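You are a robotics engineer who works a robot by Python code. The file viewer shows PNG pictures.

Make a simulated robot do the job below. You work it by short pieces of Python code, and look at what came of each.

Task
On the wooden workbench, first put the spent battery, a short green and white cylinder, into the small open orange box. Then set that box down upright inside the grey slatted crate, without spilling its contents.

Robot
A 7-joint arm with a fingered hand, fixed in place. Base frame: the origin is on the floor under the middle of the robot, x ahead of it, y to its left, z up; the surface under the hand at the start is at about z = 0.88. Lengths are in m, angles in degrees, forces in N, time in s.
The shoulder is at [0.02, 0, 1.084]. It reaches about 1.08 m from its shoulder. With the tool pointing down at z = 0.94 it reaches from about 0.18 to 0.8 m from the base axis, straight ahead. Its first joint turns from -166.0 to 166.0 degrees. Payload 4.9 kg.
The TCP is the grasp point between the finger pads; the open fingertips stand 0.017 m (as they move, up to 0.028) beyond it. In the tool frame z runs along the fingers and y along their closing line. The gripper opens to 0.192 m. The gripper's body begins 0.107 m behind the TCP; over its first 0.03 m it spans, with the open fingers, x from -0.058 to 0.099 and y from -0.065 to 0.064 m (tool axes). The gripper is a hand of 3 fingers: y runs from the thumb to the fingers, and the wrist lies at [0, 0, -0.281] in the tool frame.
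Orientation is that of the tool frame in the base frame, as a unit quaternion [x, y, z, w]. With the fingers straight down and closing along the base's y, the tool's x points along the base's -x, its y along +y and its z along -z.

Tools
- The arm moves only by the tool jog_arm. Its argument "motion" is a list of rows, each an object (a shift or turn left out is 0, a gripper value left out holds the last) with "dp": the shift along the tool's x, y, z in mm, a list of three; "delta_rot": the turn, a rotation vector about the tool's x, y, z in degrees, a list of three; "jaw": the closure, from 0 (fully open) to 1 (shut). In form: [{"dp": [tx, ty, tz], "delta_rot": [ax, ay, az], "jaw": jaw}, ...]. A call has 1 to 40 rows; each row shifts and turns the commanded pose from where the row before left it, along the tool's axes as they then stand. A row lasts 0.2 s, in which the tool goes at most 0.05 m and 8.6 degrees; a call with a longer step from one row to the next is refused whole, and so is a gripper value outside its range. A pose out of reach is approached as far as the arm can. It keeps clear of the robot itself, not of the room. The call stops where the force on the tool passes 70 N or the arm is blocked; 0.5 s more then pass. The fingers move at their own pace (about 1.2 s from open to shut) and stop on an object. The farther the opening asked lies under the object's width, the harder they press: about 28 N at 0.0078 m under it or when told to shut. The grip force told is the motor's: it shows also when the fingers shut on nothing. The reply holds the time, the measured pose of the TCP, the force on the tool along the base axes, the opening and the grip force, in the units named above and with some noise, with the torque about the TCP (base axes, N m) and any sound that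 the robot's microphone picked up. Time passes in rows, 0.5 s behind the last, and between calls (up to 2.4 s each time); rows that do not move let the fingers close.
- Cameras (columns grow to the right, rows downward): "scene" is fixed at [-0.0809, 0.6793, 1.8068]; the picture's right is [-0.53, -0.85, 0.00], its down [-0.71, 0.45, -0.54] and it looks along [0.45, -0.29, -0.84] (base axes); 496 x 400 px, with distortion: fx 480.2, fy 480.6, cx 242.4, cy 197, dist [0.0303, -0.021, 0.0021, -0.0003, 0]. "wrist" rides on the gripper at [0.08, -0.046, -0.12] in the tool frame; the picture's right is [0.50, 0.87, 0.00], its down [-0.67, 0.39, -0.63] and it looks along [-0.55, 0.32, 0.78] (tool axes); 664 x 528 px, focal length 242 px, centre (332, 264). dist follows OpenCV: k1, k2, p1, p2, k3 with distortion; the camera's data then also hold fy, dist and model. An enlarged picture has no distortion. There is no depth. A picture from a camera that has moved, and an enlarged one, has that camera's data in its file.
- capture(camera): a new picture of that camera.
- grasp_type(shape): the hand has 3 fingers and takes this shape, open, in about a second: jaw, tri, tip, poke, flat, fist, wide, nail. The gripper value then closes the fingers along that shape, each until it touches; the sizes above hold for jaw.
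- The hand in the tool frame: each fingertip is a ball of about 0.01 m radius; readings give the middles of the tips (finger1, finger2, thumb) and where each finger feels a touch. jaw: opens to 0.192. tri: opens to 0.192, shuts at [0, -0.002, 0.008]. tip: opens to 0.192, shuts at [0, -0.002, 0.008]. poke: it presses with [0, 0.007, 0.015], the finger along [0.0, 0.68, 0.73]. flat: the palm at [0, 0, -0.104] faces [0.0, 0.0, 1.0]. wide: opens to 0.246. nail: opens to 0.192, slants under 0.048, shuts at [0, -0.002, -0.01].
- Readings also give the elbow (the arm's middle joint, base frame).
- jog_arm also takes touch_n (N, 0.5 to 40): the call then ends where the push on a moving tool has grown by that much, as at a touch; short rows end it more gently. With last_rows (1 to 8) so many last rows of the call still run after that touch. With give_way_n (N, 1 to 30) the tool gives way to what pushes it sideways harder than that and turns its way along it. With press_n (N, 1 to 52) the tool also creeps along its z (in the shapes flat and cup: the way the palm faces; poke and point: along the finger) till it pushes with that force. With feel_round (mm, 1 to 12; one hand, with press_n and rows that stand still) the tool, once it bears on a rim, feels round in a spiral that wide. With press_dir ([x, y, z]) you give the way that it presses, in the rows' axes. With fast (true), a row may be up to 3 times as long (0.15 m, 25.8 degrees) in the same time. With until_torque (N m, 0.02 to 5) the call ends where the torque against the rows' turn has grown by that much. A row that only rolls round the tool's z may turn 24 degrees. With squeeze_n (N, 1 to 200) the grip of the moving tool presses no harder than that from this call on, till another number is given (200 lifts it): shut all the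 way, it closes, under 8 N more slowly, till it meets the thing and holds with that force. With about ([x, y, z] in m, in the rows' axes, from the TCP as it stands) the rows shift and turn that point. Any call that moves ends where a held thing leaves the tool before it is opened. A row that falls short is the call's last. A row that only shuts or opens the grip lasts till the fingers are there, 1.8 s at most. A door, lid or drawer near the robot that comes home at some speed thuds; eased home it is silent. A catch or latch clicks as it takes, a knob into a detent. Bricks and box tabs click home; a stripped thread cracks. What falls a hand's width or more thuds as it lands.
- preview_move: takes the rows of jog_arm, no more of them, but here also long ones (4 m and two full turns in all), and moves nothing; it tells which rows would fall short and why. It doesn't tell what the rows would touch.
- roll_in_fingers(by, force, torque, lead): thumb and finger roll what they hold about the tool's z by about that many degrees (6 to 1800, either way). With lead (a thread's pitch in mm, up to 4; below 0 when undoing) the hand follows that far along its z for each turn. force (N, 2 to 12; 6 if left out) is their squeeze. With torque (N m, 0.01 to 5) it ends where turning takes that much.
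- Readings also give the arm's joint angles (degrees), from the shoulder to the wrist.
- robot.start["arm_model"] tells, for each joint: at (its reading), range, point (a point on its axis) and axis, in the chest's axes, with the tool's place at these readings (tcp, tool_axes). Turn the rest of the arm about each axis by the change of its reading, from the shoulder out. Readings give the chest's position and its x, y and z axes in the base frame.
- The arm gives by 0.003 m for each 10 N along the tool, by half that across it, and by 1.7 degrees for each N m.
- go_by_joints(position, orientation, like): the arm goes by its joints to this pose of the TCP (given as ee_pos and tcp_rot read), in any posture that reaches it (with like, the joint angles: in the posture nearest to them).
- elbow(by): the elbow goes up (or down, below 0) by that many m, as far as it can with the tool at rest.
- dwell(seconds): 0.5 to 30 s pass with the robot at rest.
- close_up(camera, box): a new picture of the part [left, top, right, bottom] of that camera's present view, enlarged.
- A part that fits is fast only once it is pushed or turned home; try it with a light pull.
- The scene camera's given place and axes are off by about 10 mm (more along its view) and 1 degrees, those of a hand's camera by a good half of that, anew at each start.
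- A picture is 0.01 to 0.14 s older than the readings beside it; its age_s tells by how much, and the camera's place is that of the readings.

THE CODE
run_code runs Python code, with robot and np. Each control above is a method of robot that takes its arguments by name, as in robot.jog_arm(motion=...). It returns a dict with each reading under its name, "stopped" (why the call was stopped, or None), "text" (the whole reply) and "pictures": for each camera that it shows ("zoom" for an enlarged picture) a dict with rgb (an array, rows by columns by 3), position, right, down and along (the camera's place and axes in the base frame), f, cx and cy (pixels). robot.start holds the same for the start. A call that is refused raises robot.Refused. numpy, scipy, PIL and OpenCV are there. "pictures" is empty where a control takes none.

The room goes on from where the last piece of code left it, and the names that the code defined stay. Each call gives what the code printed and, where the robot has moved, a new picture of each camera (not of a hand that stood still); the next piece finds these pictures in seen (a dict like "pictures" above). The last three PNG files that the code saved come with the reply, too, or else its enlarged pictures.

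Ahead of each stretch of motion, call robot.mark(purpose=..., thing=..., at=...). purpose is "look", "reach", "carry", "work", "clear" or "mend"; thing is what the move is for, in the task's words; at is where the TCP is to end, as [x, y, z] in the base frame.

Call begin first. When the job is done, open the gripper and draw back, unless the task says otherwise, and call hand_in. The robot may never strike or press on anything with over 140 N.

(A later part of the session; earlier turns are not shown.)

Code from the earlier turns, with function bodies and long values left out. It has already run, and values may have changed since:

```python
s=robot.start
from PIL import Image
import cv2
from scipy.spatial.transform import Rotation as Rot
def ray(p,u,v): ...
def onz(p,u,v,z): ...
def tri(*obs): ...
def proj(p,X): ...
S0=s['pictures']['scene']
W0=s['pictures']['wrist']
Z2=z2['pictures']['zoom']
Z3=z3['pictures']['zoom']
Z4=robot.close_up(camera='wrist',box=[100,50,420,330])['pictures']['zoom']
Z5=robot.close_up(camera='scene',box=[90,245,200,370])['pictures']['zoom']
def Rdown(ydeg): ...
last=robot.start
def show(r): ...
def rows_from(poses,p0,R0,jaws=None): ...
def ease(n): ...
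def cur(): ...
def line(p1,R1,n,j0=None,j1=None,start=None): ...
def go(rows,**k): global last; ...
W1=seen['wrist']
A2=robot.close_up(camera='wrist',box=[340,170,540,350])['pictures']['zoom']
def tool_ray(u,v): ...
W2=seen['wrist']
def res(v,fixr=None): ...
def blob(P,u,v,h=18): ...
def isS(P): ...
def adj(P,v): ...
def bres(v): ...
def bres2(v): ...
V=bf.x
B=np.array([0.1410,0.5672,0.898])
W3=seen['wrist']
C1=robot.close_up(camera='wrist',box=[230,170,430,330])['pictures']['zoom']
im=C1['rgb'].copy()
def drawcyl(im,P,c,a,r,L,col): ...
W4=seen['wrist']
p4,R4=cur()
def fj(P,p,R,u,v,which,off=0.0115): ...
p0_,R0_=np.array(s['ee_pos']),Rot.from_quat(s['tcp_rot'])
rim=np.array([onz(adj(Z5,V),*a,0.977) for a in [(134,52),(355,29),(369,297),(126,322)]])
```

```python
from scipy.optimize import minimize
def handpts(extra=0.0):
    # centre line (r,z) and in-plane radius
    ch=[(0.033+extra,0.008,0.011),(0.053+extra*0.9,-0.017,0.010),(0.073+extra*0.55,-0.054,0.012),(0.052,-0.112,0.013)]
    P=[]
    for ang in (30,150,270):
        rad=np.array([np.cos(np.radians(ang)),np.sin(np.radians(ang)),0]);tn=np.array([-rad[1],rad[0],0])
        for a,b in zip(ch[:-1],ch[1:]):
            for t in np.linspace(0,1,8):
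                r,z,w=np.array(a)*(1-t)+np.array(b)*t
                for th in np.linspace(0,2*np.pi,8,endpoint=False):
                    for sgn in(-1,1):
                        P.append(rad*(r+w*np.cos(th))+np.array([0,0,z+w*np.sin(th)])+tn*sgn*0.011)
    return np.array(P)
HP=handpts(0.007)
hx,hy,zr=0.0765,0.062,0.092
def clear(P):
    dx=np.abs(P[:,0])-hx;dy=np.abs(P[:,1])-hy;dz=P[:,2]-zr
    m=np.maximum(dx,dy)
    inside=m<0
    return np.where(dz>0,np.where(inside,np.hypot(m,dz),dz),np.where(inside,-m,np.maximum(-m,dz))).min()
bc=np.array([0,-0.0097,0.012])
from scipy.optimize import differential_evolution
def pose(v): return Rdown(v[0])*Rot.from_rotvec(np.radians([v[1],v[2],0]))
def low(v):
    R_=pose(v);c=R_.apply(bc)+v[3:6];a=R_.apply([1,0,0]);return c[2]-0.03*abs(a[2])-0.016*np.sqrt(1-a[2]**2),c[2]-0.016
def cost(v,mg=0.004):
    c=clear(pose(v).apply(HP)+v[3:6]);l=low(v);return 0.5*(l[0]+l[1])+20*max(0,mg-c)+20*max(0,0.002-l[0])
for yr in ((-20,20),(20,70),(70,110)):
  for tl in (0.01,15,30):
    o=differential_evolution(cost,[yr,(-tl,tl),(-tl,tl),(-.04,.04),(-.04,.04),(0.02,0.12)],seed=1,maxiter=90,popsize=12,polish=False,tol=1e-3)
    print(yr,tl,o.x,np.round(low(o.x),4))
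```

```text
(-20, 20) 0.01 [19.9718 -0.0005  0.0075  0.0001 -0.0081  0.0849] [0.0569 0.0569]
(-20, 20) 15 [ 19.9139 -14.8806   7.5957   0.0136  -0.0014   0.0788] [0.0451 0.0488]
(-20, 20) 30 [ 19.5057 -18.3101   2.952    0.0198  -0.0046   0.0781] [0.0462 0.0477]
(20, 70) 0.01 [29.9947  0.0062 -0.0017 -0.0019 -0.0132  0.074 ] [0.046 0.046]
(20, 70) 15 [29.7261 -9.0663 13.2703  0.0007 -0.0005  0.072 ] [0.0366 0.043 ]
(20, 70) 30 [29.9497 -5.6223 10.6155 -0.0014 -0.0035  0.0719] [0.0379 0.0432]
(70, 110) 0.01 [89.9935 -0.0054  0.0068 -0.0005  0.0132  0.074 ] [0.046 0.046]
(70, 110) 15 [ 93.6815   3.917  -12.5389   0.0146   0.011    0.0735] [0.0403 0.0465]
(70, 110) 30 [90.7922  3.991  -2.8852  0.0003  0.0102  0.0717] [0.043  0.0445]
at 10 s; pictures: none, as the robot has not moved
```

```python
HP=handpts(0.005)
rng=np.random.default_rng(0);sol=[]
import time;t0=time.time()
while time.time()-t0<40:
    v=np.array([rng.uniform(0,180),rng.uniform(-45,45),rng.uniform(-45,45),0,0,0.09])
    sc=np.array([100,100,100,.1,.1,.1])
    for k in range(3):
        o=minimize(lambda w:cost(w*sc,0.003)+0.001*max(0,np.hypot(w[1],w[2])*100-50),v/sc,method='Nelder-Mead',options=dict(maxfev=500,initial_simplex=np.vstack([v/sc,v/sc+np.eye(6)*0.12/(k+1)])));v=o.x*sc
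    sol.append((o.fun,v))
sol.sort(key=lambda a:a[0])
for f_,v in sol[:25]: print(round(f_,4),v,np.round(low(v),4))
```

```text
0.0341 [30.462  -2.8051  8.5987 -0.0014 -0.0054  0.0645] [0.0319 0.0362]
0.0344 [150.105   -6.0794  -9.7298  -0.002   -0.0036   0.0656] [0.032  0.0368]
0.0347 [28.6105 -9.7482  9.4579  0.0057 -0.002   0.0663] [0.0323 0.037 ]
0.0348 [147.4894  -1.408  -14.1455   0.008   -0.0024   0.0661] [0.0314 0.0382]
0.035 [210.8149  -6.6038  15.0825   0.0036  -0.0011   0.0672] [0.0314 0.0386]
0.0359 [147.2737   2.1128 -11.2886   0.0116  -0.006    0.066 ] [0.0331 0.0386]
0.0362 [32.2436 -5.473  18.3845 -0.0066  0.0022  0.0688] [0.0319 0.0406]
0.0363 [147.8192  -4.3947 -17.5791   0.0082   0.0013   0.0685] [0.0321 0.0404]
0.0364 [33.1334 -2.9088 16.2685 -0.0077 -0.0006  0.0682] [0.0325 0.0402]
0.0364 [148.8798  -4.3676 -15.4495   0.0067   0.0004   0.0684] [0.0327 0.0401]
0.0365 [212.4626  -5.6453  15.7979   0.0047  -0.0009   0.0687] [0.0328 0.0403]
0.037 [146.144    3.7997 -15.4306   0.0152  -0.0049   0.0676] [0.0333 0.0407]
0.0372 [88.0345  4.107   6.6672 -0.0056  0.0101  0.0661] [0.0355 0.0389]
0.0374 [ 28.0832 -12.9552  18.0358   0.0046   0.0054   0.0708] [0.0331 0.0416]
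0.0374 [ 94.6706   9.3462 -11.5733   0.016    0.0063   0.0663] [0.0346 0.0403]
0.0378 [147.3056   3.1748  -8.905    0.01    -0.009    0.0674] [0.0356 0.04  ]
0.038 [ 26.7005 -16.167   12.777    0.0118   0.0009   0.071 ] [0.0349 0.0411]
0.0383 [87.8599  3.0408  4.7051 -0.0031  0.0106  0.0669] [0.0371 0.0395]
0.0383 [89.5773  8.1005  3.3182 -0.0033  0.0059  0.0657] [0.0375 0.0392]
0.0387 [ 95.3627   4.8291 -16.3055   0.0201   0.0116   0.0693] [0.0349 0.0426]
0.039 [143.3203   2.967  -19.4347   0.0173  -0.0012   0.0703] [0.0344 0.0435]
0.0391 [152.8423  -8.3758   5.8125  -0.016   -0.0151   0.0698] [0.0376 0.0406]
0.0392 [ 27.2957 -19.6539  12.0815   0.0141   0.0036   0.0724] [0.0363 0.0421]
0.0395 [91.3988 -0.779  -5.0852  0.0066  0.0147  0.0689] [0.0382 0.0408]
0.0404 [ 96.0337   4.2818 -17.4398   0.0217   0.0115   0.0713] [0.0363 0.0446]
at 10 s; pictures: none, as the robot has not moved
```

```python
from math import comb
BOX=np.array([0.277,0.657,0.885]);BY=-26.0
RB=Rot.from_euler('z',BY,degrees=True)
def bez(ctrl,R1,n,rs=(0,1),R0=None):
    ctrl=np.array(ctrl,float);k=len(ctrl)-1
    if R0 is None: R0=cur()[1]
    u=np.linspace(0,1,400);C=sum(comb(k,i)*((1-u)**(k-i)*u**i)[:,None]*ctrl[i] for i in range(k+1))
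    sl=np.r_[0,np.cumsum(np.linalg.norm(np.diff(C,axis=0),axis=1))];sl/=sl[-1]
    rv=(R0.inv()*R1).as_rotvec();out=[]
    for t in ease(n):
        q=np.array([np.interp(t,sl,C[:,j]) for j in range(3)])
        w=np.clip((t-rs[0])/(rs[1]-rs[0]),0,1);w=0.5*w+0.5*w*w*(3-2*w)
        out.append((q,R0*Rot.from_rotvec(rv*w)))
    return out
def boxdist(P):
    Q=RB.inv().apply(P-BOX);dx=np.abs(Q[:,0])-hx-0.001;dy=np.abs(Q[:,1])-hy-0.001
    sd=np.where((dx>0)&(dy>0),np.hypot(dx,dy),np.maximum(dx,dy))
    return np.hypot(np.abs(sd),np.maximum(Q[:,2]-zr,0)).min()
batp=np.array([[x,-0.0097+0.016*np.cos(t),0.012+0.016*np.sin(t)] for x in np.linspace(-.03,.03,7) for t in np.linspace(0,6.28,12)])
HB=np.vstack([handpts(0),batp])
p,R=cur();end=BOX+RB.apply([-0.001,-0.012,0]);end[2]=1.0
poses=bez([p,p+[0.003,0.003,0.13],p+[0.01,0.01,0.19],end+[-0.01,-0.005,0.09],end],Rdown(BY+30),16,rs=(0.2,0.92))
for q,Q in poses: print(q,round(boxdist(Q.apply(HB)+q),3))
rows=rows_from(poses,p,R)
print(max(np.linalg.norm(r['dp']) for r in rows),max(np.linalg.norm(r['delta_rot']) for r in rows))
print(robot.preview_move(motion=rows)['text'])
```

```text
[0.1476 0.5722 0.9114] 0.03
[0.1478 0.5724 0.92  ] 0.031
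[0.1482 0.5728 0.934 ] 0.032
[0.1491 0.5735 0.9528] 0.031
[0.1508 0.5749 0.9757] 0.031
[0.1544 0.5775 1.0015] 0.029
[0.1616 0.5823 1.0285] 0.037
[0.1754 0.591  1.0529] 0.055
[0.1972 0.6042 1.0672] 0.063
[0.2215 0.6185 1.067 ] 0.063
[0.242  0.6304 1.0563] 0.052
[0.2565 0.6387 1.0406] 0.036
[0.2649 0.6434 1.0245] 0.024
[0.2689 0.6457 1.0113] 0.017
[0.2705 0.6465 1.0029] 0.015
[0.2708 0.6467 1.    ] 0.014
29.38161933930804 7.007552258099829
every row is in reach
fingertips at the last pose, as now bent (base frame): [[0.284, 0.675, 0.992], [0.286, 0.625, 0.991], [0.236, 0.645, 0.991]]
at 10 s; pictures: scene, wrist
```

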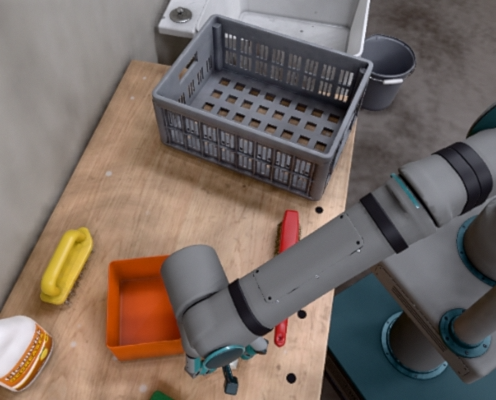

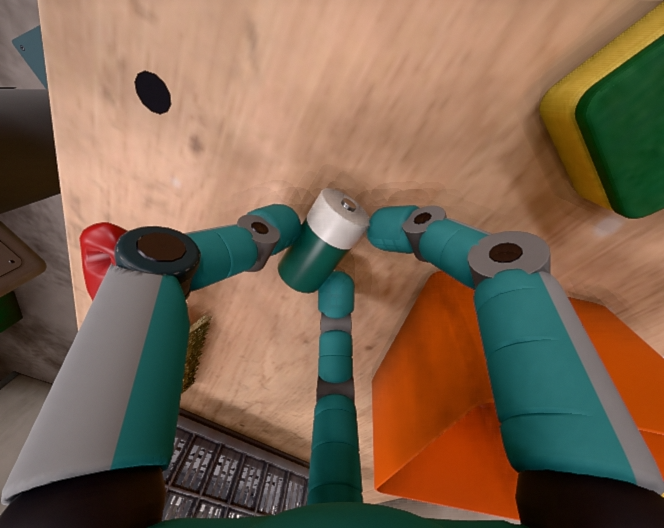

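```python
poses=bez([p,p+[0.003,0.003,0.12],p+[0.01,0.01,0.17],end+[-0.01,-0.005,0.075],end],Rdown(BY+30),16,rs=(0.2,0.92))
print(min(boxdist(Q.apply(HB)+q) for q,Q in poses[:-3]))
robot.mark(purpose='carry',thing='spent battery',at=[float(end[0]),float(end[1]),0.955])
go(rows_from(poses,p,R))
```

```text
0.021482772381002508
clock: 13.8
ee_pos: [0.2695, 0.6482, 0.999]
tcp_rot: [0.682, 0.731, 0.0, -0.001]
ft_force: [0.3, 0.9, -1.2]
moment: [0.01, -0.01, 0.01]
width: 0.0394
grip_force: 9.2
shape: jaw
fingertips: [[0.0178, 0.0131, 0.004], [-0.014, 0.0128, 0.0043], [-0.0001, -0.0323, 0.008]]
touch: [[0.0168, 0.0073, 0.0137], [-0.0141, 0.0063, 0.0134], [-0.0003, -0.025, 0.0102]]
joint angles: [-74.5, 38.9, 6.5, 56.0, 0.1, 78.6, 70.4]
elbow: [0.0935, 0.2587, 1.3239]
joints allow a turn about the tool's z of: [100.0, -240.0]
stopped: None
at 14 s; pictures: scene, wrist
```

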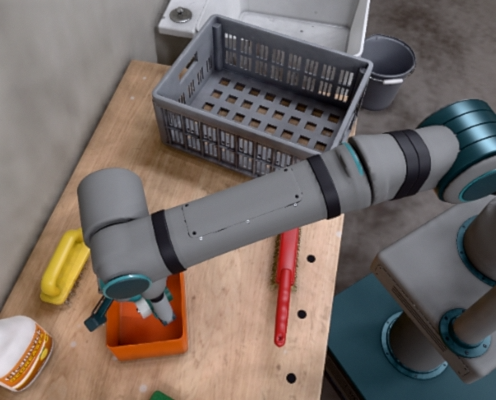

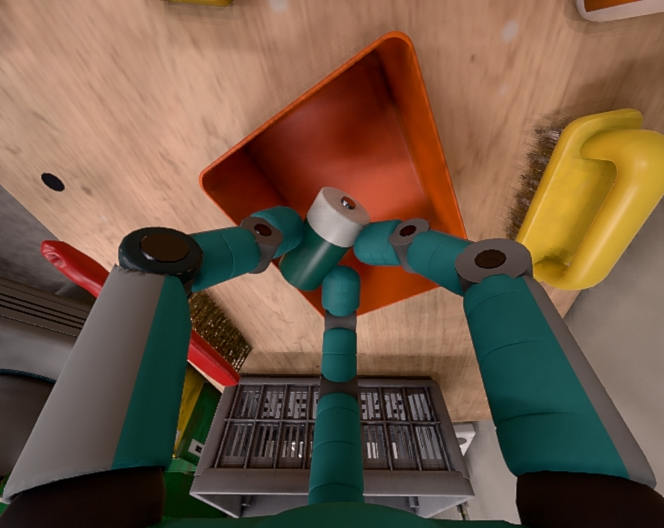

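```python
W5=seen['wrist'];p5,R5=cur()
E1=robot.close_up(camera='wrist',box=[180,20,500,340])['pictures']['zoom']
im=E1['rgb'].copy()
cs=[BOX+RB.apply([a*0.078,b*0.0635,0.092]) for a,b in((1,1),(1,-1),(-1,-1),(-1,1))]
for P,col in((E1,(0,0,255)),(adj(E1,V),(0,255,0))):
    cv2.polylines(im,[np.array([proj(P,c) for c in cs]).round().astype(np.int32)],True,col,1)
Image.fromarray(im).save('ov.png')
print(tri((W5,202,178),(A2,231,178),(W2,441,312),(Z3,557,234)))
print('f1',fj(W5,p5,R5,407,231,1),fj(W5,p5,R5,490,259,1),'th',fj(W5,p5,R5,262,230,0),fj(W5,p5,R5,163,246,0))
```

```text
(array([0.1828, 0.6367, 0.979 ]), [0.0041, 0.0041, 0.0007, 0.0035])
f1 [ 0.0468 -0.0239] [ 0.0663 -0.0572] th [ 0.0439 -0.0209] [ 0.0706 -0.0532]
at 14 s; pictures: ov.png
```

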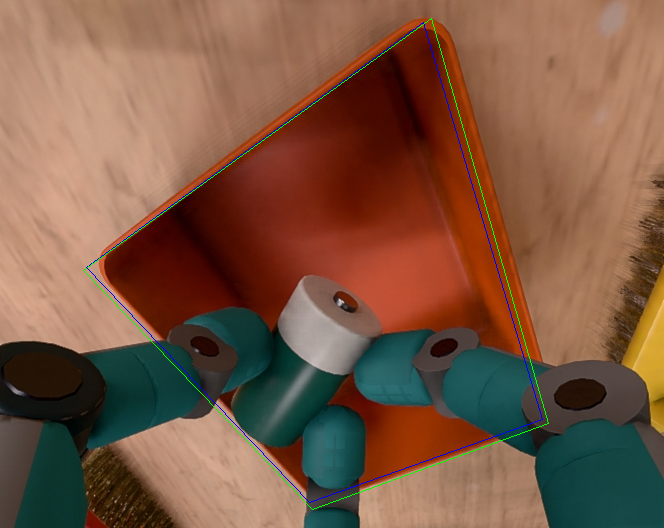

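```python
edges={'-y':[(104,272),(160,335),(290,482)],'+y':[(456,55),(500,205),(545,362)],'-x':[(112,242),(260,132),(405,25)],'+x':[(368,487),(450,459),(525,432)]}
for P in (E1,adj(E1,V)):
  for z in (0.975,0.979):
    print(z,{k:RB.inv().apply(np.array([onz(P,*uv,z) for uv in e])-BOX)[:,0 if 'x' in k else 1].round(4).tolist() for k,e in edges.items()})
HP=handpts(0.006)
for zz in (0.064,0.066,0.068,0.07):
    best=max((clear(Rdown(30).apply(HP)+[x,y,zz]),x,y) for x in np.arange(-.008,.008,.001) for y in np.arange(-.02,0,.001));print(zz,np.round(best,4))
```

```text
0.975 {'-y': [-0.0606, -0.0615, -0.065], '+y': [0.0694, 0.0703, 0.0714], '-x': [-0.0793, -0.0796, -0.0798], '+x': [0.0849, 0.0857, 0.0853]}
0.979 {'-y': [-0.0579, -0.0588, -0.0622], '+y': [0.0684, 0.0693, 0.0704], '-x': [-0.0794, -0.0797, -0.0798], '+x': [0.0803, 0.081, 0.0807]}
0.975 {'-y': [-0.0588, -0.0597, -0.063], '+y': [0.0673, 0.0681, 0.0691], '-x': [-0.0796, -0.0799, -0.08], '+x': [0.0795, 0.0807, 0.0807]}
0.979 {'-y': [-0.0562, -0.0571, -0.0603], '+y': [0.0663, 0.0671, 0.0681], '-x': [-0.0797, -0.0799, -0.08], '+x': [0.0748, 0.076, 0.0761]}
0.064 [ 0.0014  0.005  -0.014 ]
0.066 [ 0.0016  0.005  -0.014 ]
0.068 [ 0.002  0.005 -0.014]
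0.07 [ 0.0034  0.005  -0.013 ]
at 14 s; pictures: none, as the robot has not moved
```

```python
BOX=np.array([0.280,0.6606,0.885]);hx,hy=0.078,0.063
end=BOX+RB.apply([0.0,-0.0125,0]);end[2]=0.952
print(end,clear(Rdown(30).apply(HP)+[0,-0.0125,0.067]))
robot.mark(purpose='carry',thing='spent battery',at=end.tolist())
p,R=cur()
poses=bez([p,[end[0],end[1],p[2]-0.012],end],Rdown(BY+30),6)
go(rows_from(poses,p,R),touch_n=2.5)
```

```text
[0.2745 0.6494 0.952 ] 0.0017606357873954177
clock: 16.3
ee_pos: [0.2746, 0.6482, 0.9514]
tcp_rot: [0.682, 0.731, 0.0, -0.001]
ft_force: [-0.7, -0.2, -1.0]
moment: [-0.03, -0.01, 0.0]
width: 0.0389
grip_force: 10.0
shape: jaw
fingertips: [[0.0178, 0.0131, 0.004], [-0.0136, 0.0127, 0.0048], [-0.0001, -0.0323, 0.008]]
touch: [[0.0162, 0.0068, 0.0124], [-0.0139, 0.0054, 0.0133], [0.0, -0.0245, 0.0102]]
joint angles: [-74.0, 40.0, 8.7, 57.6, 0.1, 73.8, 70.0]
elbow: [0.0987, 0.2687, 1.3134]
joints allow a turn about the tool's z of: [100.0, -240.0]
stopped: None
at 16 s; pictures: scene, wrist
```

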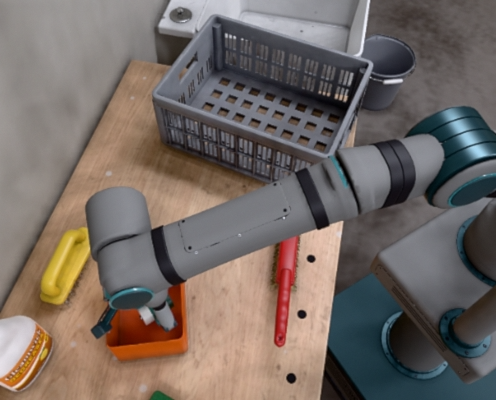

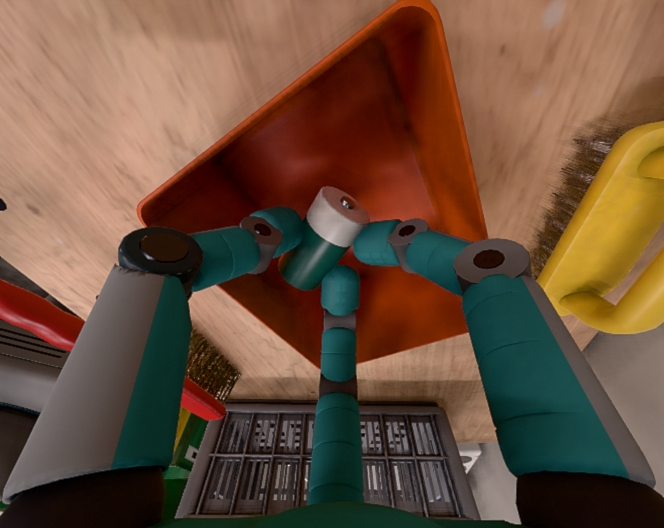

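```python
W6=seen['wrist']
robot.mark(purpose='clear',thing='spent battery',at=last['ee_pos'])
go([{'jaw':0.70}])
```

```text
clock: 17.4
ee_pos: [0.2756, 0.6483, 0.9511]
tcp_rot: [0.682, 0.731, 0.0, -0.001]
ft_force: [-0.4, -0.1, 0.3]
mean force: [0.26, 0.13, -0.66]
moment: [0.03, -0.01, 0.01]
width: 0.0571
grip_force: 0.0
shape: jaw
fingertips: [[0.0321, 0.0185, 0.0068], [-0.0322, 0.0195, 0.007], [0.0, -0.0389, 0.0071]]
touch: [[0.061, 0.0355, -0.018], -, -]
joint angles: [-74.0, 40.0, 8.6, 57.5, 0.2, 73.8, 70.0]
elbow: [0.0987, 0.2687, 1.3134]
joints allow a turn about the tool's z of: [100.0, -240.0]
stopped: None
at 17 s; pictures: scene, wrist
```

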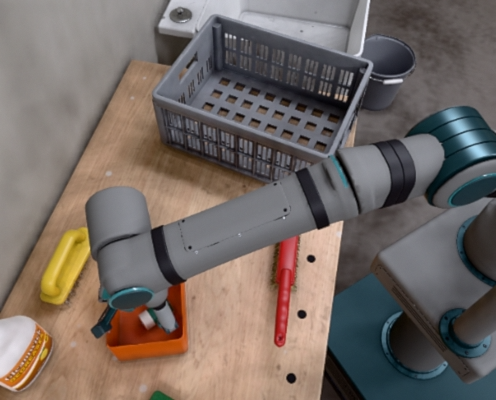

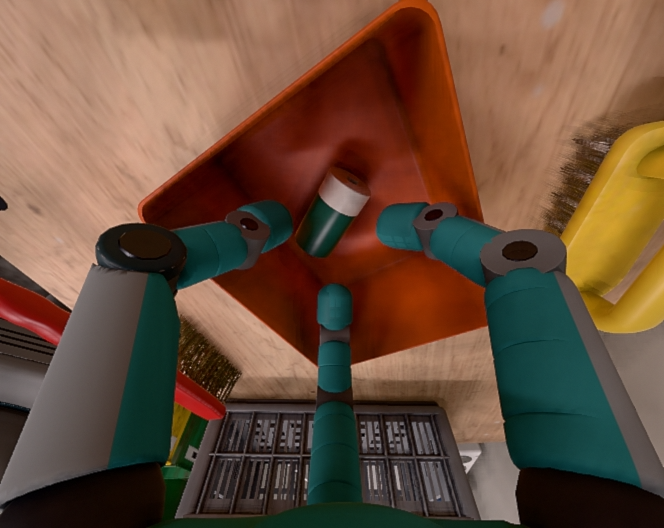

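```python
p,R=cur()
GB=BOX+RB.apply([-0.0035,0,0]);GB[2]=0.955
zs=[0.957,0.974,0.996,1.012,1.021,1.024,1.024,1.021,1.012,0.996,0.977,0.962,0.955]
ws=[0,0,0.03,0.14,0.32,0.53,0.73,0.89,0.98,1,1,1,1]
js=[0.70,0.70,0.66,0.52,0.35,0.18,0.02,0,0,0,0,0,0]
R1=Rdown(BY);rv=(R.inv()*R1).as_rotvec()
poses=[(np.r_[p[:2]+(GB-p)[:2]*w,z],R*Rot.from_rotvec(rv*w)) for z,w in zip(zs,ws)]
rows=rows_from(poses,p,R,js)
print(robot.preview_move(motion=rows)['text'])
robot.mark(purpose='clear',thing='spent battery',at=[float(p[0]),float(p[1]),1.02])
robot.mark(purpose='reach',thing='small open orange box',at=GB.tolist())
go(rows)
```

```text
every row is in reach
fingertips at the last pose, as now bent (base frame): [[0.308, 0.683, 0.949], [0.28, 0.625, 0.949], [0.242, 0.679, 0.948]]
clock: 20.5
ee_pos: [0.2771, 0.6626, 0.955]
tcp_rot: [0.847, 0.532, -0.001, 0.003]
ft_force: [0.0, -0.7, 0.1]
moment: [-0.06, 0.0, 0.01]
width: 0.191
grip_force: 0.0
shape: jaw
fingertips: [[0.0918, 0.0534, 0.0081], [-0.0909, 0.0527, 0.0074], [-0.0004, -0.1044, 0.0088]]
joint angles: [-74.4, 43.7, 7.3, 52.7, -0.1, 76.6, 100.3]
elbow: [0.1009, 0.2782, 1.2963]
joints allow a turn about the tool's z of: [70.0, -270.0]
stopped: None
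at 20 s; pictures: scene, wrist
```

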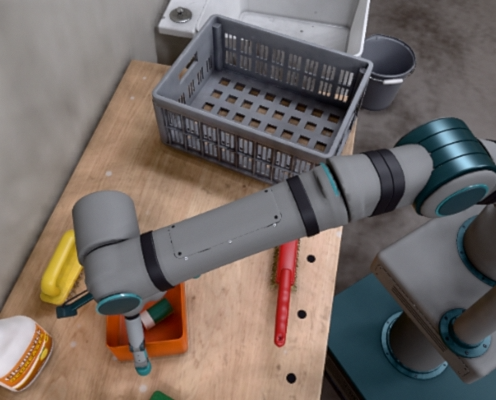

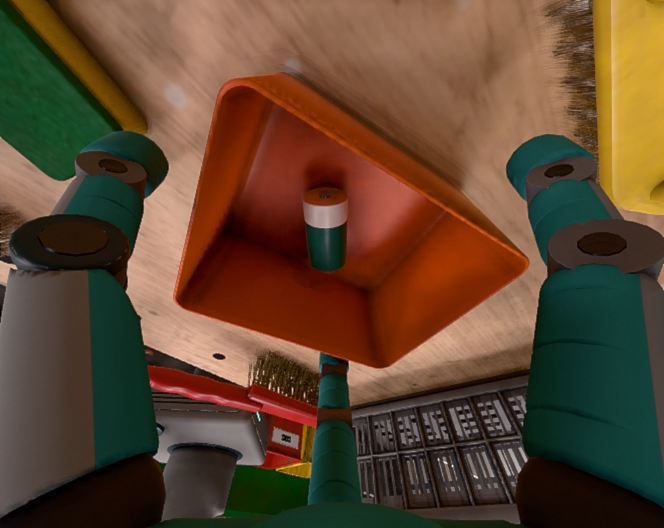

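```python
W7=seen['wrist'];p7,R7=cur()
cor=[(226,80),(530,262),(384,369),(173,301)]
for z in (0.975,0.978):
  for P in (W7,adj(W7,V)):
    Q=np.array([R7.inv().apply(onz(P,*c,z)-p7) for c in cor]);print(z,Q[:,:2].round(4).tolist(),Q.mean(0))
Z2a,Z4a=adj(Z2,V),adj(Z4,V)
for a,b in [((440,108),(66,92)),((357,290),(541,58)),((45,172),(525,494)),((157,25),(268,502))]: print(tri((Z2a,*a),(Z4a,*b)))
print('W5',tri((adj(W5,V),190,492),(Z2a,357,290),(Z4a,541,58)),tri((adj(W5,V),474,493),(Z2a,45,172),(Z4a,525,494)))
for z in (1.05,1.056):
    Q=np.array([onz(Z2a,*a,z) for a in [(442,107),(358,292),(44,173),(157,24)]]);print(Q,Q.mean(0),np.linalg.norm(Q-np.roll(Q,1,0),axis=1),np.degrees(np.arctan2(*(Q[2]-Q[1]+Q[3]-Q[0])[1::-1])))
fl=np.array([onz(Z4a,*a,0.893) for a in [(256,133),(458,121),(473,381),(332,385)]]);print('floor holes',fl,fl.mean(0),np.degrees(np.arctan2(*(fl[2]-fl[1]+fl[3]-fl[0])[1::-1])))
```

```text
0.975 [[0.061, -0.0752], [0.064, 0.0823], [-0.0641, 0.0855], [-0.0618, -0.0756]] [-0.0002  0.0042 -0.02  ]
0.975 [[0.0604, -0.0751], [0.0632, 0.0768], [-0.059, 0.0785], [-0.056, -0.0752]] [ 0.0022  0.0013 -0.02  ]
0.978 [[0.0616, -0.0744], [0.0645, 0.0784], [-0.0597, 0.0815], [-0.0574, -0.0748]] [ 0.0022  0.0027 -0.023 ]
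0.978 [[0.061, -0.0742], [0.0637, 0.0729], [-0.0546, 0.0745], [-0.0517, -0.0743]] [ 0.0046 -0.0003 -0.023 ]
(array([0.46  , 0.0004, 1.0579]), [0.0002, 0.0002])
(array([0.3047, 0.2429, 1.0412]), [0.0023, 0.0023])
(array([0.627 , 0.4508, 1.0581]), [0.002, 0.002])
(array([0.7824, 0.2069, 1.0575]), [0.0016, 0.0016])
W5 (array([0.3053, 0.2438, 1.0479]), [0.004, 0.0038, 0.0038]) (array([0.6319, 0.453 , 1.0531]), [0.0028, 0.0043, 0.0023])
[[ 0.4656 -0.0103  1.05  ]
 [ 0.2995  0.25    1.05  ]
 [ 0.6311  0.4504  1.05  ]
 [ 0.7905  0.2022  1.05  ]] [0.5467 0.2231 1.05  ] [0.3882 0.3088 0.3875 0.295 ] 32.166221680253194
[[ 0.4613 -0.0047  1.056 ]
 [ 0.2965  0.2535  1.056 ]
 [ 0.6254  0.4522  1.056 ]
 [ 0.7835  0.206   1.056 ]] [0.5417 0.2267 1.056 ] [0.385  0.3063 0.3843 0.2926] 32.16622168025319
floor holes [[0.4778 0.0602 0.893 ]
 [0.3739 0.2212 0.893 ]
 [0.626  0.3854 0.893 ]
 [0.7264 0.2228 0.893 ]] [0.551  0.2224 0.893 ] 33.1312860812694
at 20 s; pictures: none, as the robot has not moved
```

```python
go([{'jaw':1.0}],squeeze_n=14)
```

```text
clock: 23.6
ee_pos: [0.277, 0.6626, 0.9552]
tcp_rot: [0.847, 0.532, -0.002, 0.003]
ft_force: [0.7, 0.0, 0.7]
mean force: [0.13, 0.03, -0.08]
moment: [-0.03, 0.04, 0.01]
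width: 0.1483
grip_force: 14.1
shape: jaw
fingertips: [[0.0683, 0.0397, 0.0085], [-0.0761, 0.0428, 0.0076], [-0.0007, -0.0836, 0.0076]]
touch: [[0.0604, 0.0394, 0.0083], [-0.069, 0.0432, 0.0081], [-0.0003, -0.076, 0.008]]
joint angles: [-74.4, 43.7, 7.3, 52.6, 0.0, 76.7, 100.2]
elbow: [0.1009, 0.2782, 1.2963]
joints allow a turn about the tool's z of: [70.0, -270.0]
stopped: None
at 24 s; pictures: scene, wrist
```

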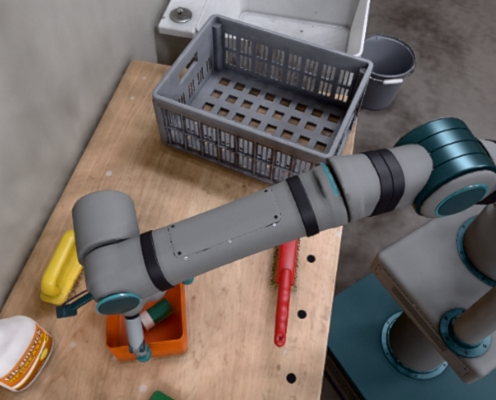

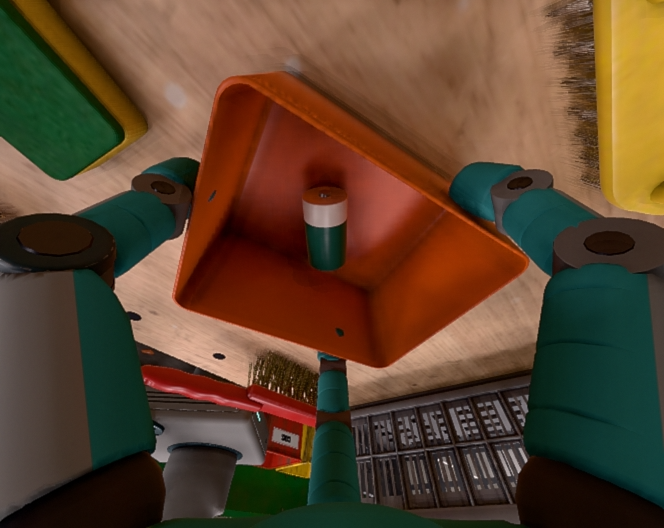

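```python
W8=seen['wrist']
CR=np.array([0.548,0.224]);CY=-57.4
RP=Rdown(CY)
place=np.r_[CR,0.963]+RP.apply([0.003,0.004,0]);print(place)
robot.mark(purpose='carry',thing='small open orange box',at=place.tolist())
p,R=cur()
go(line(p+[0,0,0.05],Rdown(BY),6))
```

```text
[0.5527 0.2222 0.963 ]
clock: 25.1
ee_pos: [0.2775, 0.6612, 1.0053]
tcp_rot: [0.849, 0.529, -0.001, -0.002]
ft_force: [0.0, 0.3, -2.8]
moment: [0.02, -0.05, -0.02]
width: 0.1482
grip_force: 14.3
shape: jaw
fingertips: [[0.0683, 0.0397, 0.0085], [-0.0755, 0.043, 0.0096], [-0.0005, -0.0818, 0.0087]]
touch: [[0.0618, 0.0389, 0.0081], [-0.0678, 0.0434, 0.0096], [0.0007, -0.0757, 0.0095]]
joint angles: [-74.2, 42.7, 5.1, 50.6, 0.2, 81.6, 100.3]
elbow: [0.097, 0.2744, 1.3095]
joints allow a turn about the tool's z of: [70.0, -270.0]
stopped: None
at 25 s; pictures: scene, wrist
```

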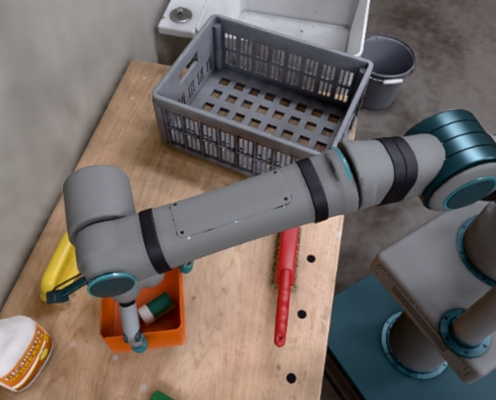

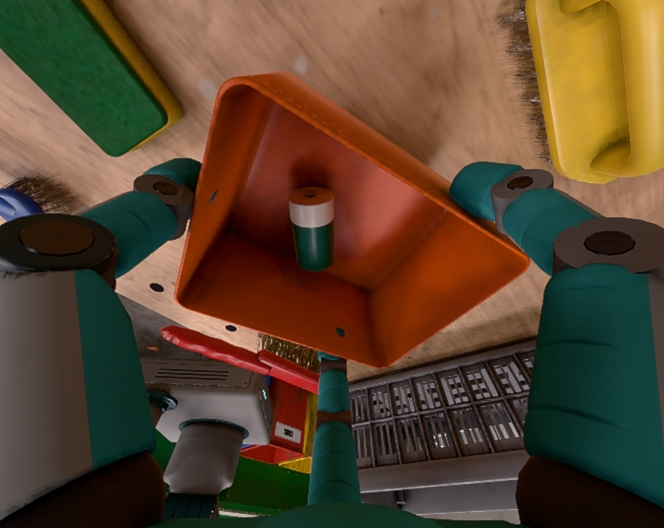

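```python
RC=Rot.from_euler('z',32.6,degrees=True)
boxp=np.array([[-0.004+a*0.066,0.003+b*0.081,z] for a in np.linspace(-1,1,7) for b in np.linspace(-1,1,7) for z in (-0.023,0.02,0.073)])
HH=np.vstack([boxp,handpts(0.035),[[0.0,-0.1,0.0],[0.088,0.05,0],[-0.088,0.05,0]]])
def cratedist(P):
    Q=RC.inv().apply(P-np.r_[CR,0]);dx=np.abs(Q[:,0])-0.186;dy=np.abs(Q[:,1])-0.141
    sd=np.where((dx>0)&(dy>0),np.hypot(dx,dy),np.maximum(dx,dy))
    return np.hypot(np.maximum(np.abs(sd)-0.009,0),np.maximum(Q[:,2]-1.058,0)).min()
p,R=cur();e=np.r_[place[:2],1.0]
ctrl=[p,p+[0.01,-0.02,0.13],p+[0.07,-0.12,0.22],np.r_[e[:2]+[-0.02,0.03],1.23],np.r_[e[:2]+[0.01,-0.015],1.23],np.r_[e[:2],1.2],e]
fine=bez(ctrl,RP,90,rs=(0.05,0.7))
for q,Q in fine[::5]+fine[-1:]: print(q,round(cratedist(Q.apply(HH)+q),3))
print(min(cratedist(Q.apply(HH)+q) for q,Q in fine))
poses=bez(ctrl,RP,30,rs=(0.05,0.7));rows=rows_from(poses,p,R)
print(max(np.linalg.norm(r['dp']) for r in rows))
print(robot.preview_move(motion=rows)['text'])
```

```text
[0.2775 0.6612 1.0055] 0.256
[0.2782 0.6598 1.0136] 0.254
[0.2807 0.6552 1.0327] 0.249
[0.2869 0.6444 1.0608] 0.237
[0.2992 0.6237 1.0936] 0.214
[0.3188 0.5916 1.1257] 0.177
[0.3449 0.5496 1.1536] 0.132
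[0.3757 0.5004 1.1762] 0.087
[0.4096 0.4465 1.1934] 0.064
[0.4453 0.3902 1.2053] 0.074
[0.4813 0.3337 1.2109] 0.08
[0.516  0.2793 1.2071] 0.076
[0.5443 0.2354 1.1797] 0.065
[0.5525 0.2226 1.1286] 0.044
[0.5531 0.2216 1.0824] 0.043
[0.5529 0.222  1.0455] 0.036
[0.5527 0.2222 1.019 ] 0.035
[0.5527 0.2222 1.0038] 0.032
[0.5527 0.2222 1.    ] 0.032
0.03174999999999998
40.62471677439733
every row is in reach
fingertips at the last pose, as now bent (base frame): [[0.631, 0.227, 0.992], [0.512, 0.146, 0.991], [0.508, 0.292, 0.991]]
at 25 s; pictures: scene, wrist
```

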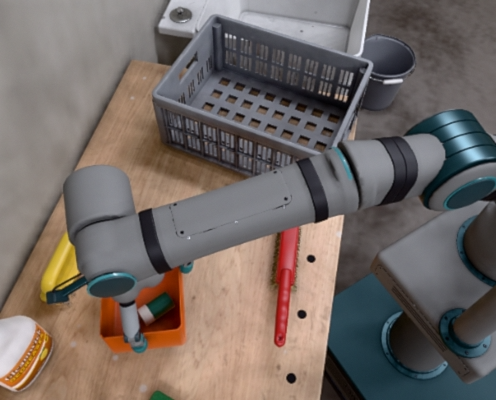

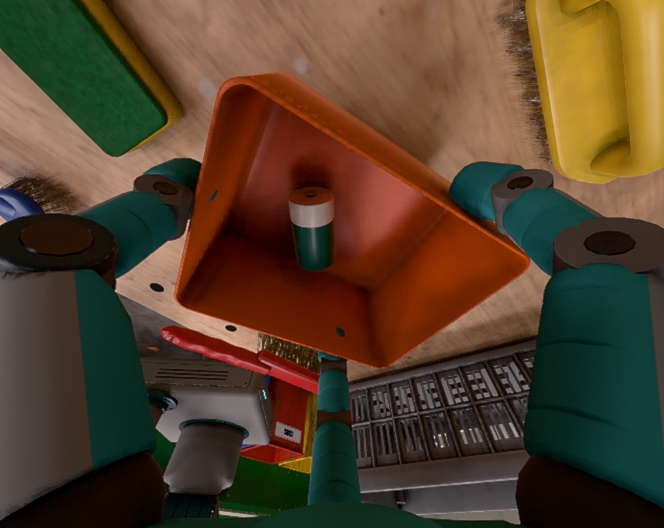

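```python
go(rows)
```

```text
clock: 31.6
ee_pos: [0.5509, 0.2246, 0.9978]
tcp_rot: [0.96, 0.281, 0.002, 0.0]
ft_force: [-0.2, -0.9, -2.1]
moment: [0.02, -0.04, 0.01]
width: 0.1479
grip_force: 13.9
shape: jaw
fingertips: [[0.0679, 0.0413, 0.0082], [-0.0747, 0.0445, 0.0083], [0.0, -0.0799, 0.0085]]
touch: [[0.062, 0.0409, 0.0082], [-0.0676, 0.0453, 0.0077], [0.0001, -0.0728, 0.009]]
joint angles: [-29.7, 13.6, 15.6, 82.3, -0.2, 68.4, 87.3]
elbow: [0.166, 0.0821, 1.397]
joints allow a turn about the tool's z of: [80.0, -260.0]
stopped: None
at 32 s; pictures: scene, wrist
```

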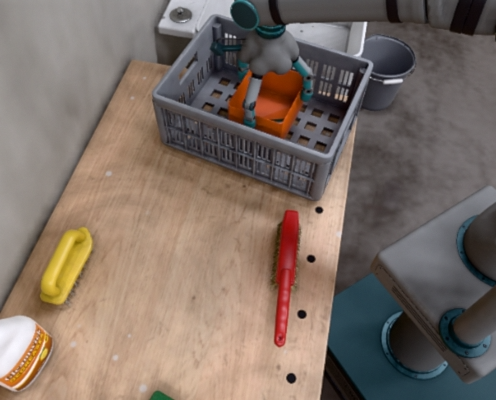

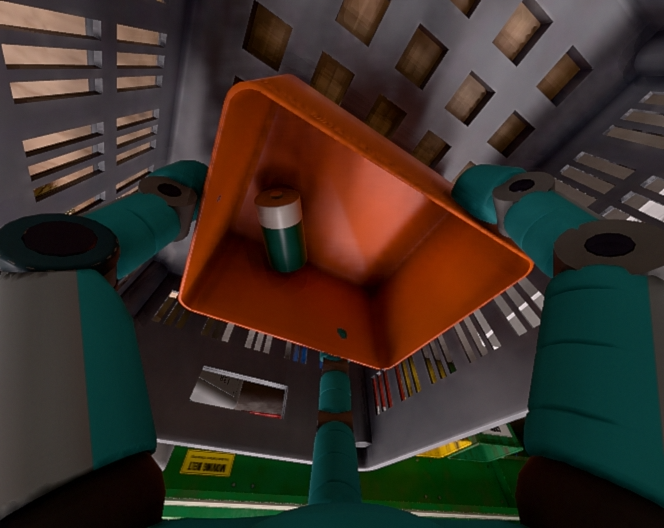

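```python
rows=[{'dp':[0,0,5]} for _ in range(4)]+[{'dp':[0,0,3]} for _ in range(10)]
go(rows,touch_n=2.5)
```

```text
clock: 34.1
ee_pos: [0.5527, 0.2238, 0.9673]
tcp_rot: [0.96, 0.281, 0.001, 0.0]
ft_force: [-0.4, 0.2, -0.8]
moment: [-0.04, 0.03, 0.0]
width: 0.1479
grip_force: 14.0
shape: jaw
fingertips: [[0.0679, 0.0413, 0.0082], [-0.0753, 0.0468, 0.0086], [0.0001, -0.0796, 0.0084]]
touch: [[0.0618, 0.0405, 0.008], [-0.0687, 0.0445, 0.0077], [0.0005, -0.0722, 0.0078]]
joint angles: [-29.6, 14.6, 17.1, 83.3, -0.1, 65.0, 87.2]
elbow: [0.1727, 0.0865, 1.3934]
joints allow a turn about the tool's z of: [80.0, -260.0]
stopped in row 10: the force on the tool changed by as much as was asked; the commanded pose now lies on the row's line, as far along as the tool got
stopped: stopped in row 10: the force on the tool changed by as much as was asked; the commanded pose now lies on the row's line, as far along as the tool got
at 34 s; pictures: scene, wrist
```

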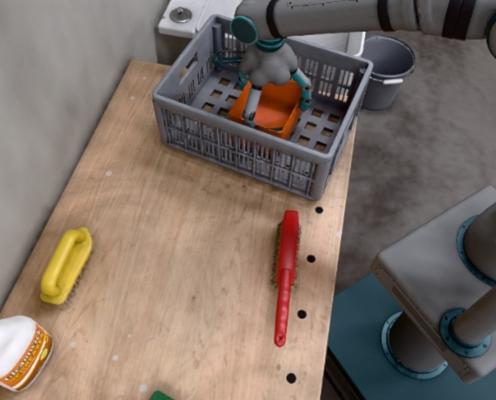

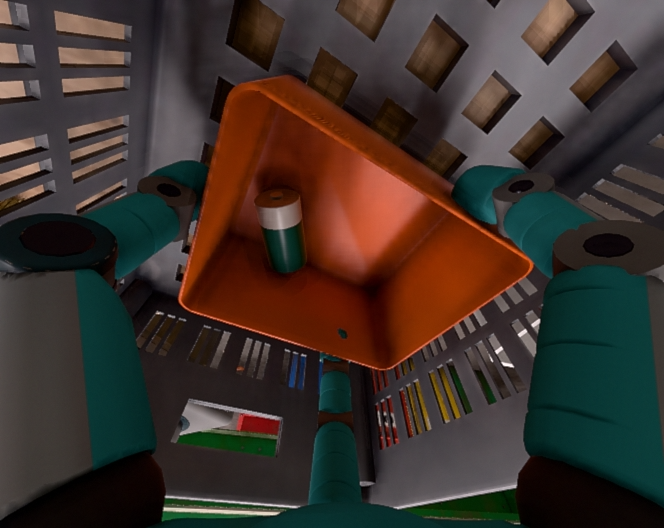

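```python
W9=seen['wrist'];p,R=cur()
for uv in [(172,60),(152,200),(143,278)]: print('thumb-side wall foot',R.inv().apply(onz(W9,*uv,0.896)-p))
for uv in [(560,180),(620,140)]: print('finger-side wall foot',R.inv().apply(onz(W9,*uv,0.896)-p))
wall=-max(R.inv().apply(onz(W9,*uv,0.896)-p)[1] for uv in [(172,60),(152,200),(143,278)])
if wall>0.12:
    out=p+[0,0,0.21]
    robot.mark(purpose='clear',thing='small open orange box',at=out.tolist())
    rows=[{'dp':[0,0,0.5],'jaw':0.16},{'jaw':0.10},{'jaw':0.05}]
    go(rows)
```

```text
thumb-side wall foot [ 0.0343 -0.1292  0.0713]
thumb-side wall foot [-0.0698 -0.1316  0.0711]
thumb-side wall foot [-0.1713 -0.132   0.0709]
finger-side wall foot [0.1089 0.1468 0.0716]
finger-side wall foot [0.1467 0.1549 0.0717]
clock: 36.0
ee_pos: [0.5511, 0.222, 0.9663]
tcp_rot: [0.96, 0.281, 0.001, 0.0]
ft_force: [-0.3, 0.2, 0.0]
mean force: [0.11, -0.23, -0.32]
moment: [-0.02, -0.01, -0.02]
width: 0.1837
grip_force: 0.1
shape: jaw
fingertips: [[0.0883, 0.0512, 0.0079], [-0.087, 0.0497, 0.0086], [0.0004, -0.101, 0.0085]]
joint angles: [-29.6, 14.5, 17.2, 83.5, -0.1, 64.7, 87.1]
elbow: [0.1704, 0.0845, 1.3903]
joints allow a turn about the tool's z of: [80.0, -260.0]
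stopped: None
at 36 s; pictures: scene, wrist
```

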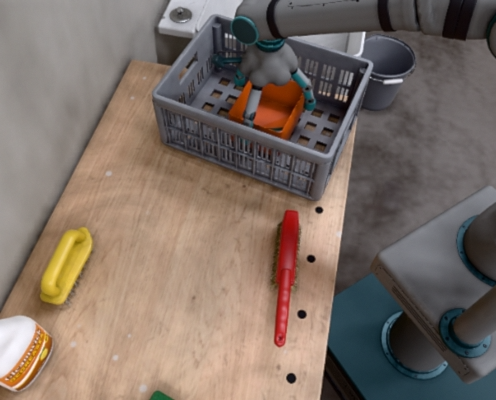

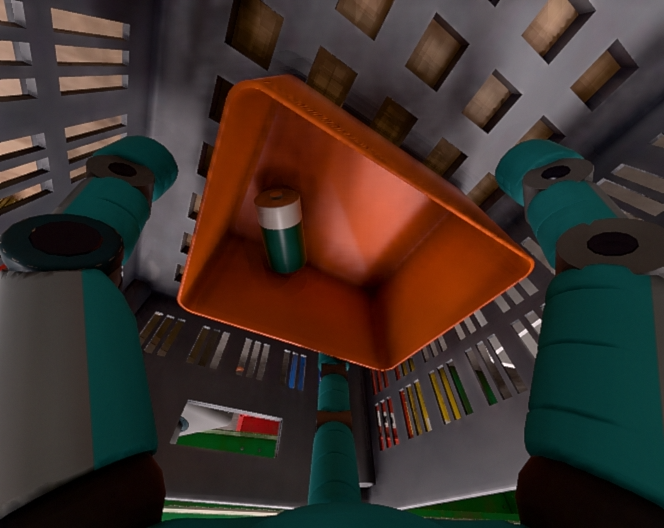

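```python
p,R=cur()
rows=line(out,RP,11)
for r_ in rows[7:]: r_['jaw']=0.0
go(rows)
```

```text
clock: 38.6
ee_pos: [0.5525, 0.2227, 1.179]
tcp_rot: [0.96, 0.281, 0.002, 0.0]
ft_force: [-0.3, 0.6, 0.1]
moment: [-0.01, 0.02, 0.01]
width: 0.192
grip_force: 0.0
shape: jaw
fingertips: [[0.0913, 0.0528, 0.0081], [-0.0908, 0.0535, 0.0079], [0.0001, -0.1045, 0.0078]]
joint angles: [-29.6, 15.9, 5.8, 67.2, -0.1, 91.1, 87.1]
elbow: [0.1551, 0.0731, 1.4091]
joints allow a turn about the tool's z of: [80.0, -260.0]
stopped: None
at 39 s; pictures: scene, wrist
```

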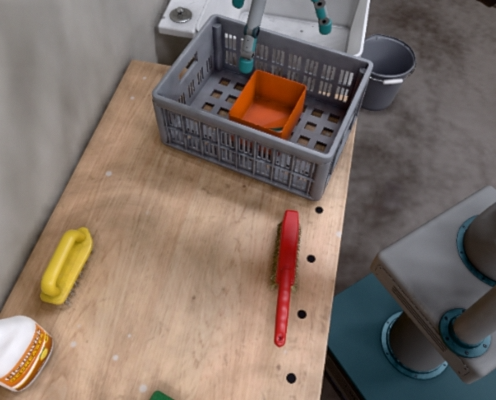

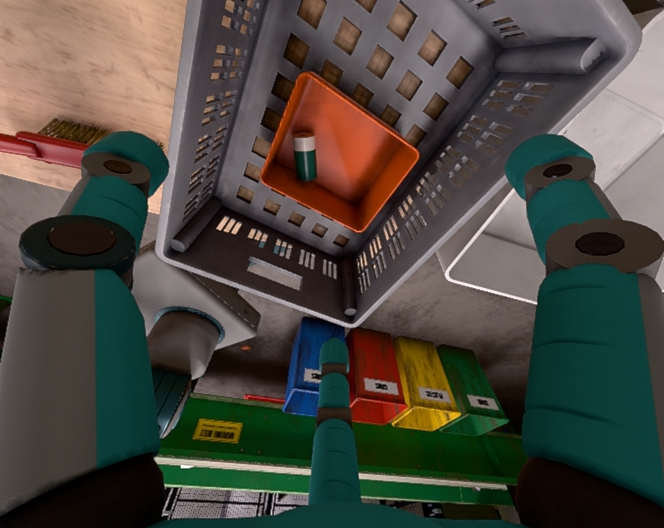

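```python
Sf=seen['scene']
d=np.abs(Sf['rgb'].astype(int)-S0['rgb'].astype(int)).clip(0,85)*3
Image.fromarray(np.hstack([S0['rgb'],Sf['rgb'],d.astype(np.uint8)])).save('cmp.png')
Image.fromarray(robot.close_up(camera='wrist',box=[220,40,470,260])['pictures']['zoom']['rgb']).save('fin.png')
```

```text
at 39 s; pictures: cmp.png, fin.png
```

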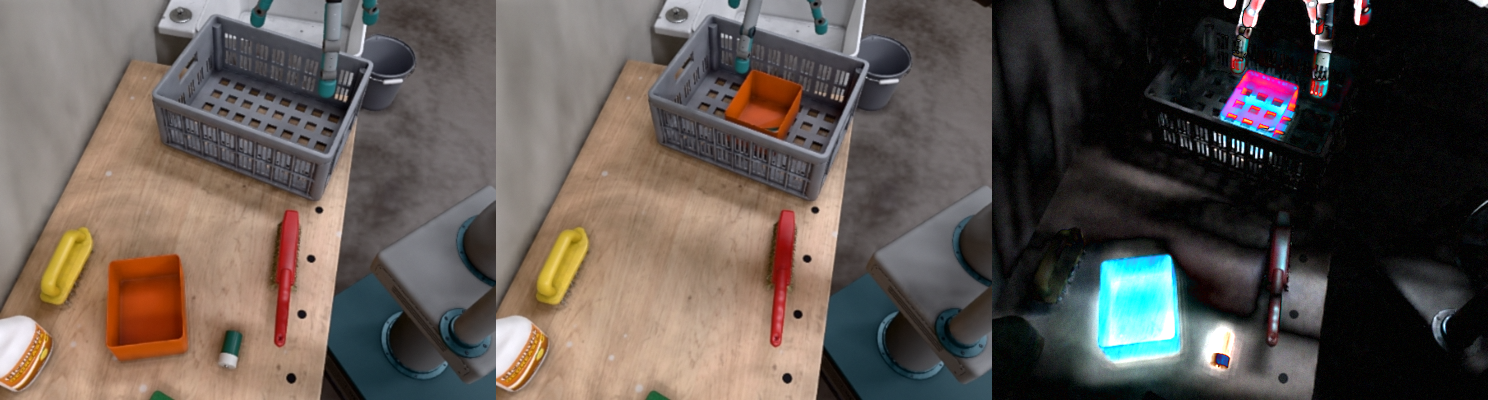

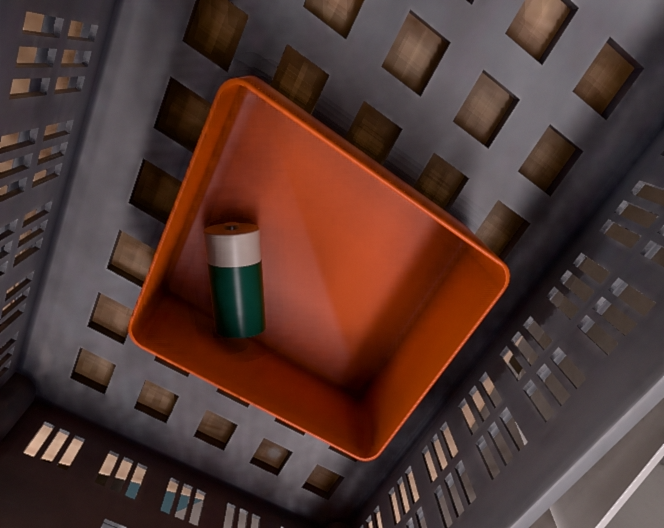

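Request:
hand_in()

```text
Handed in.
```

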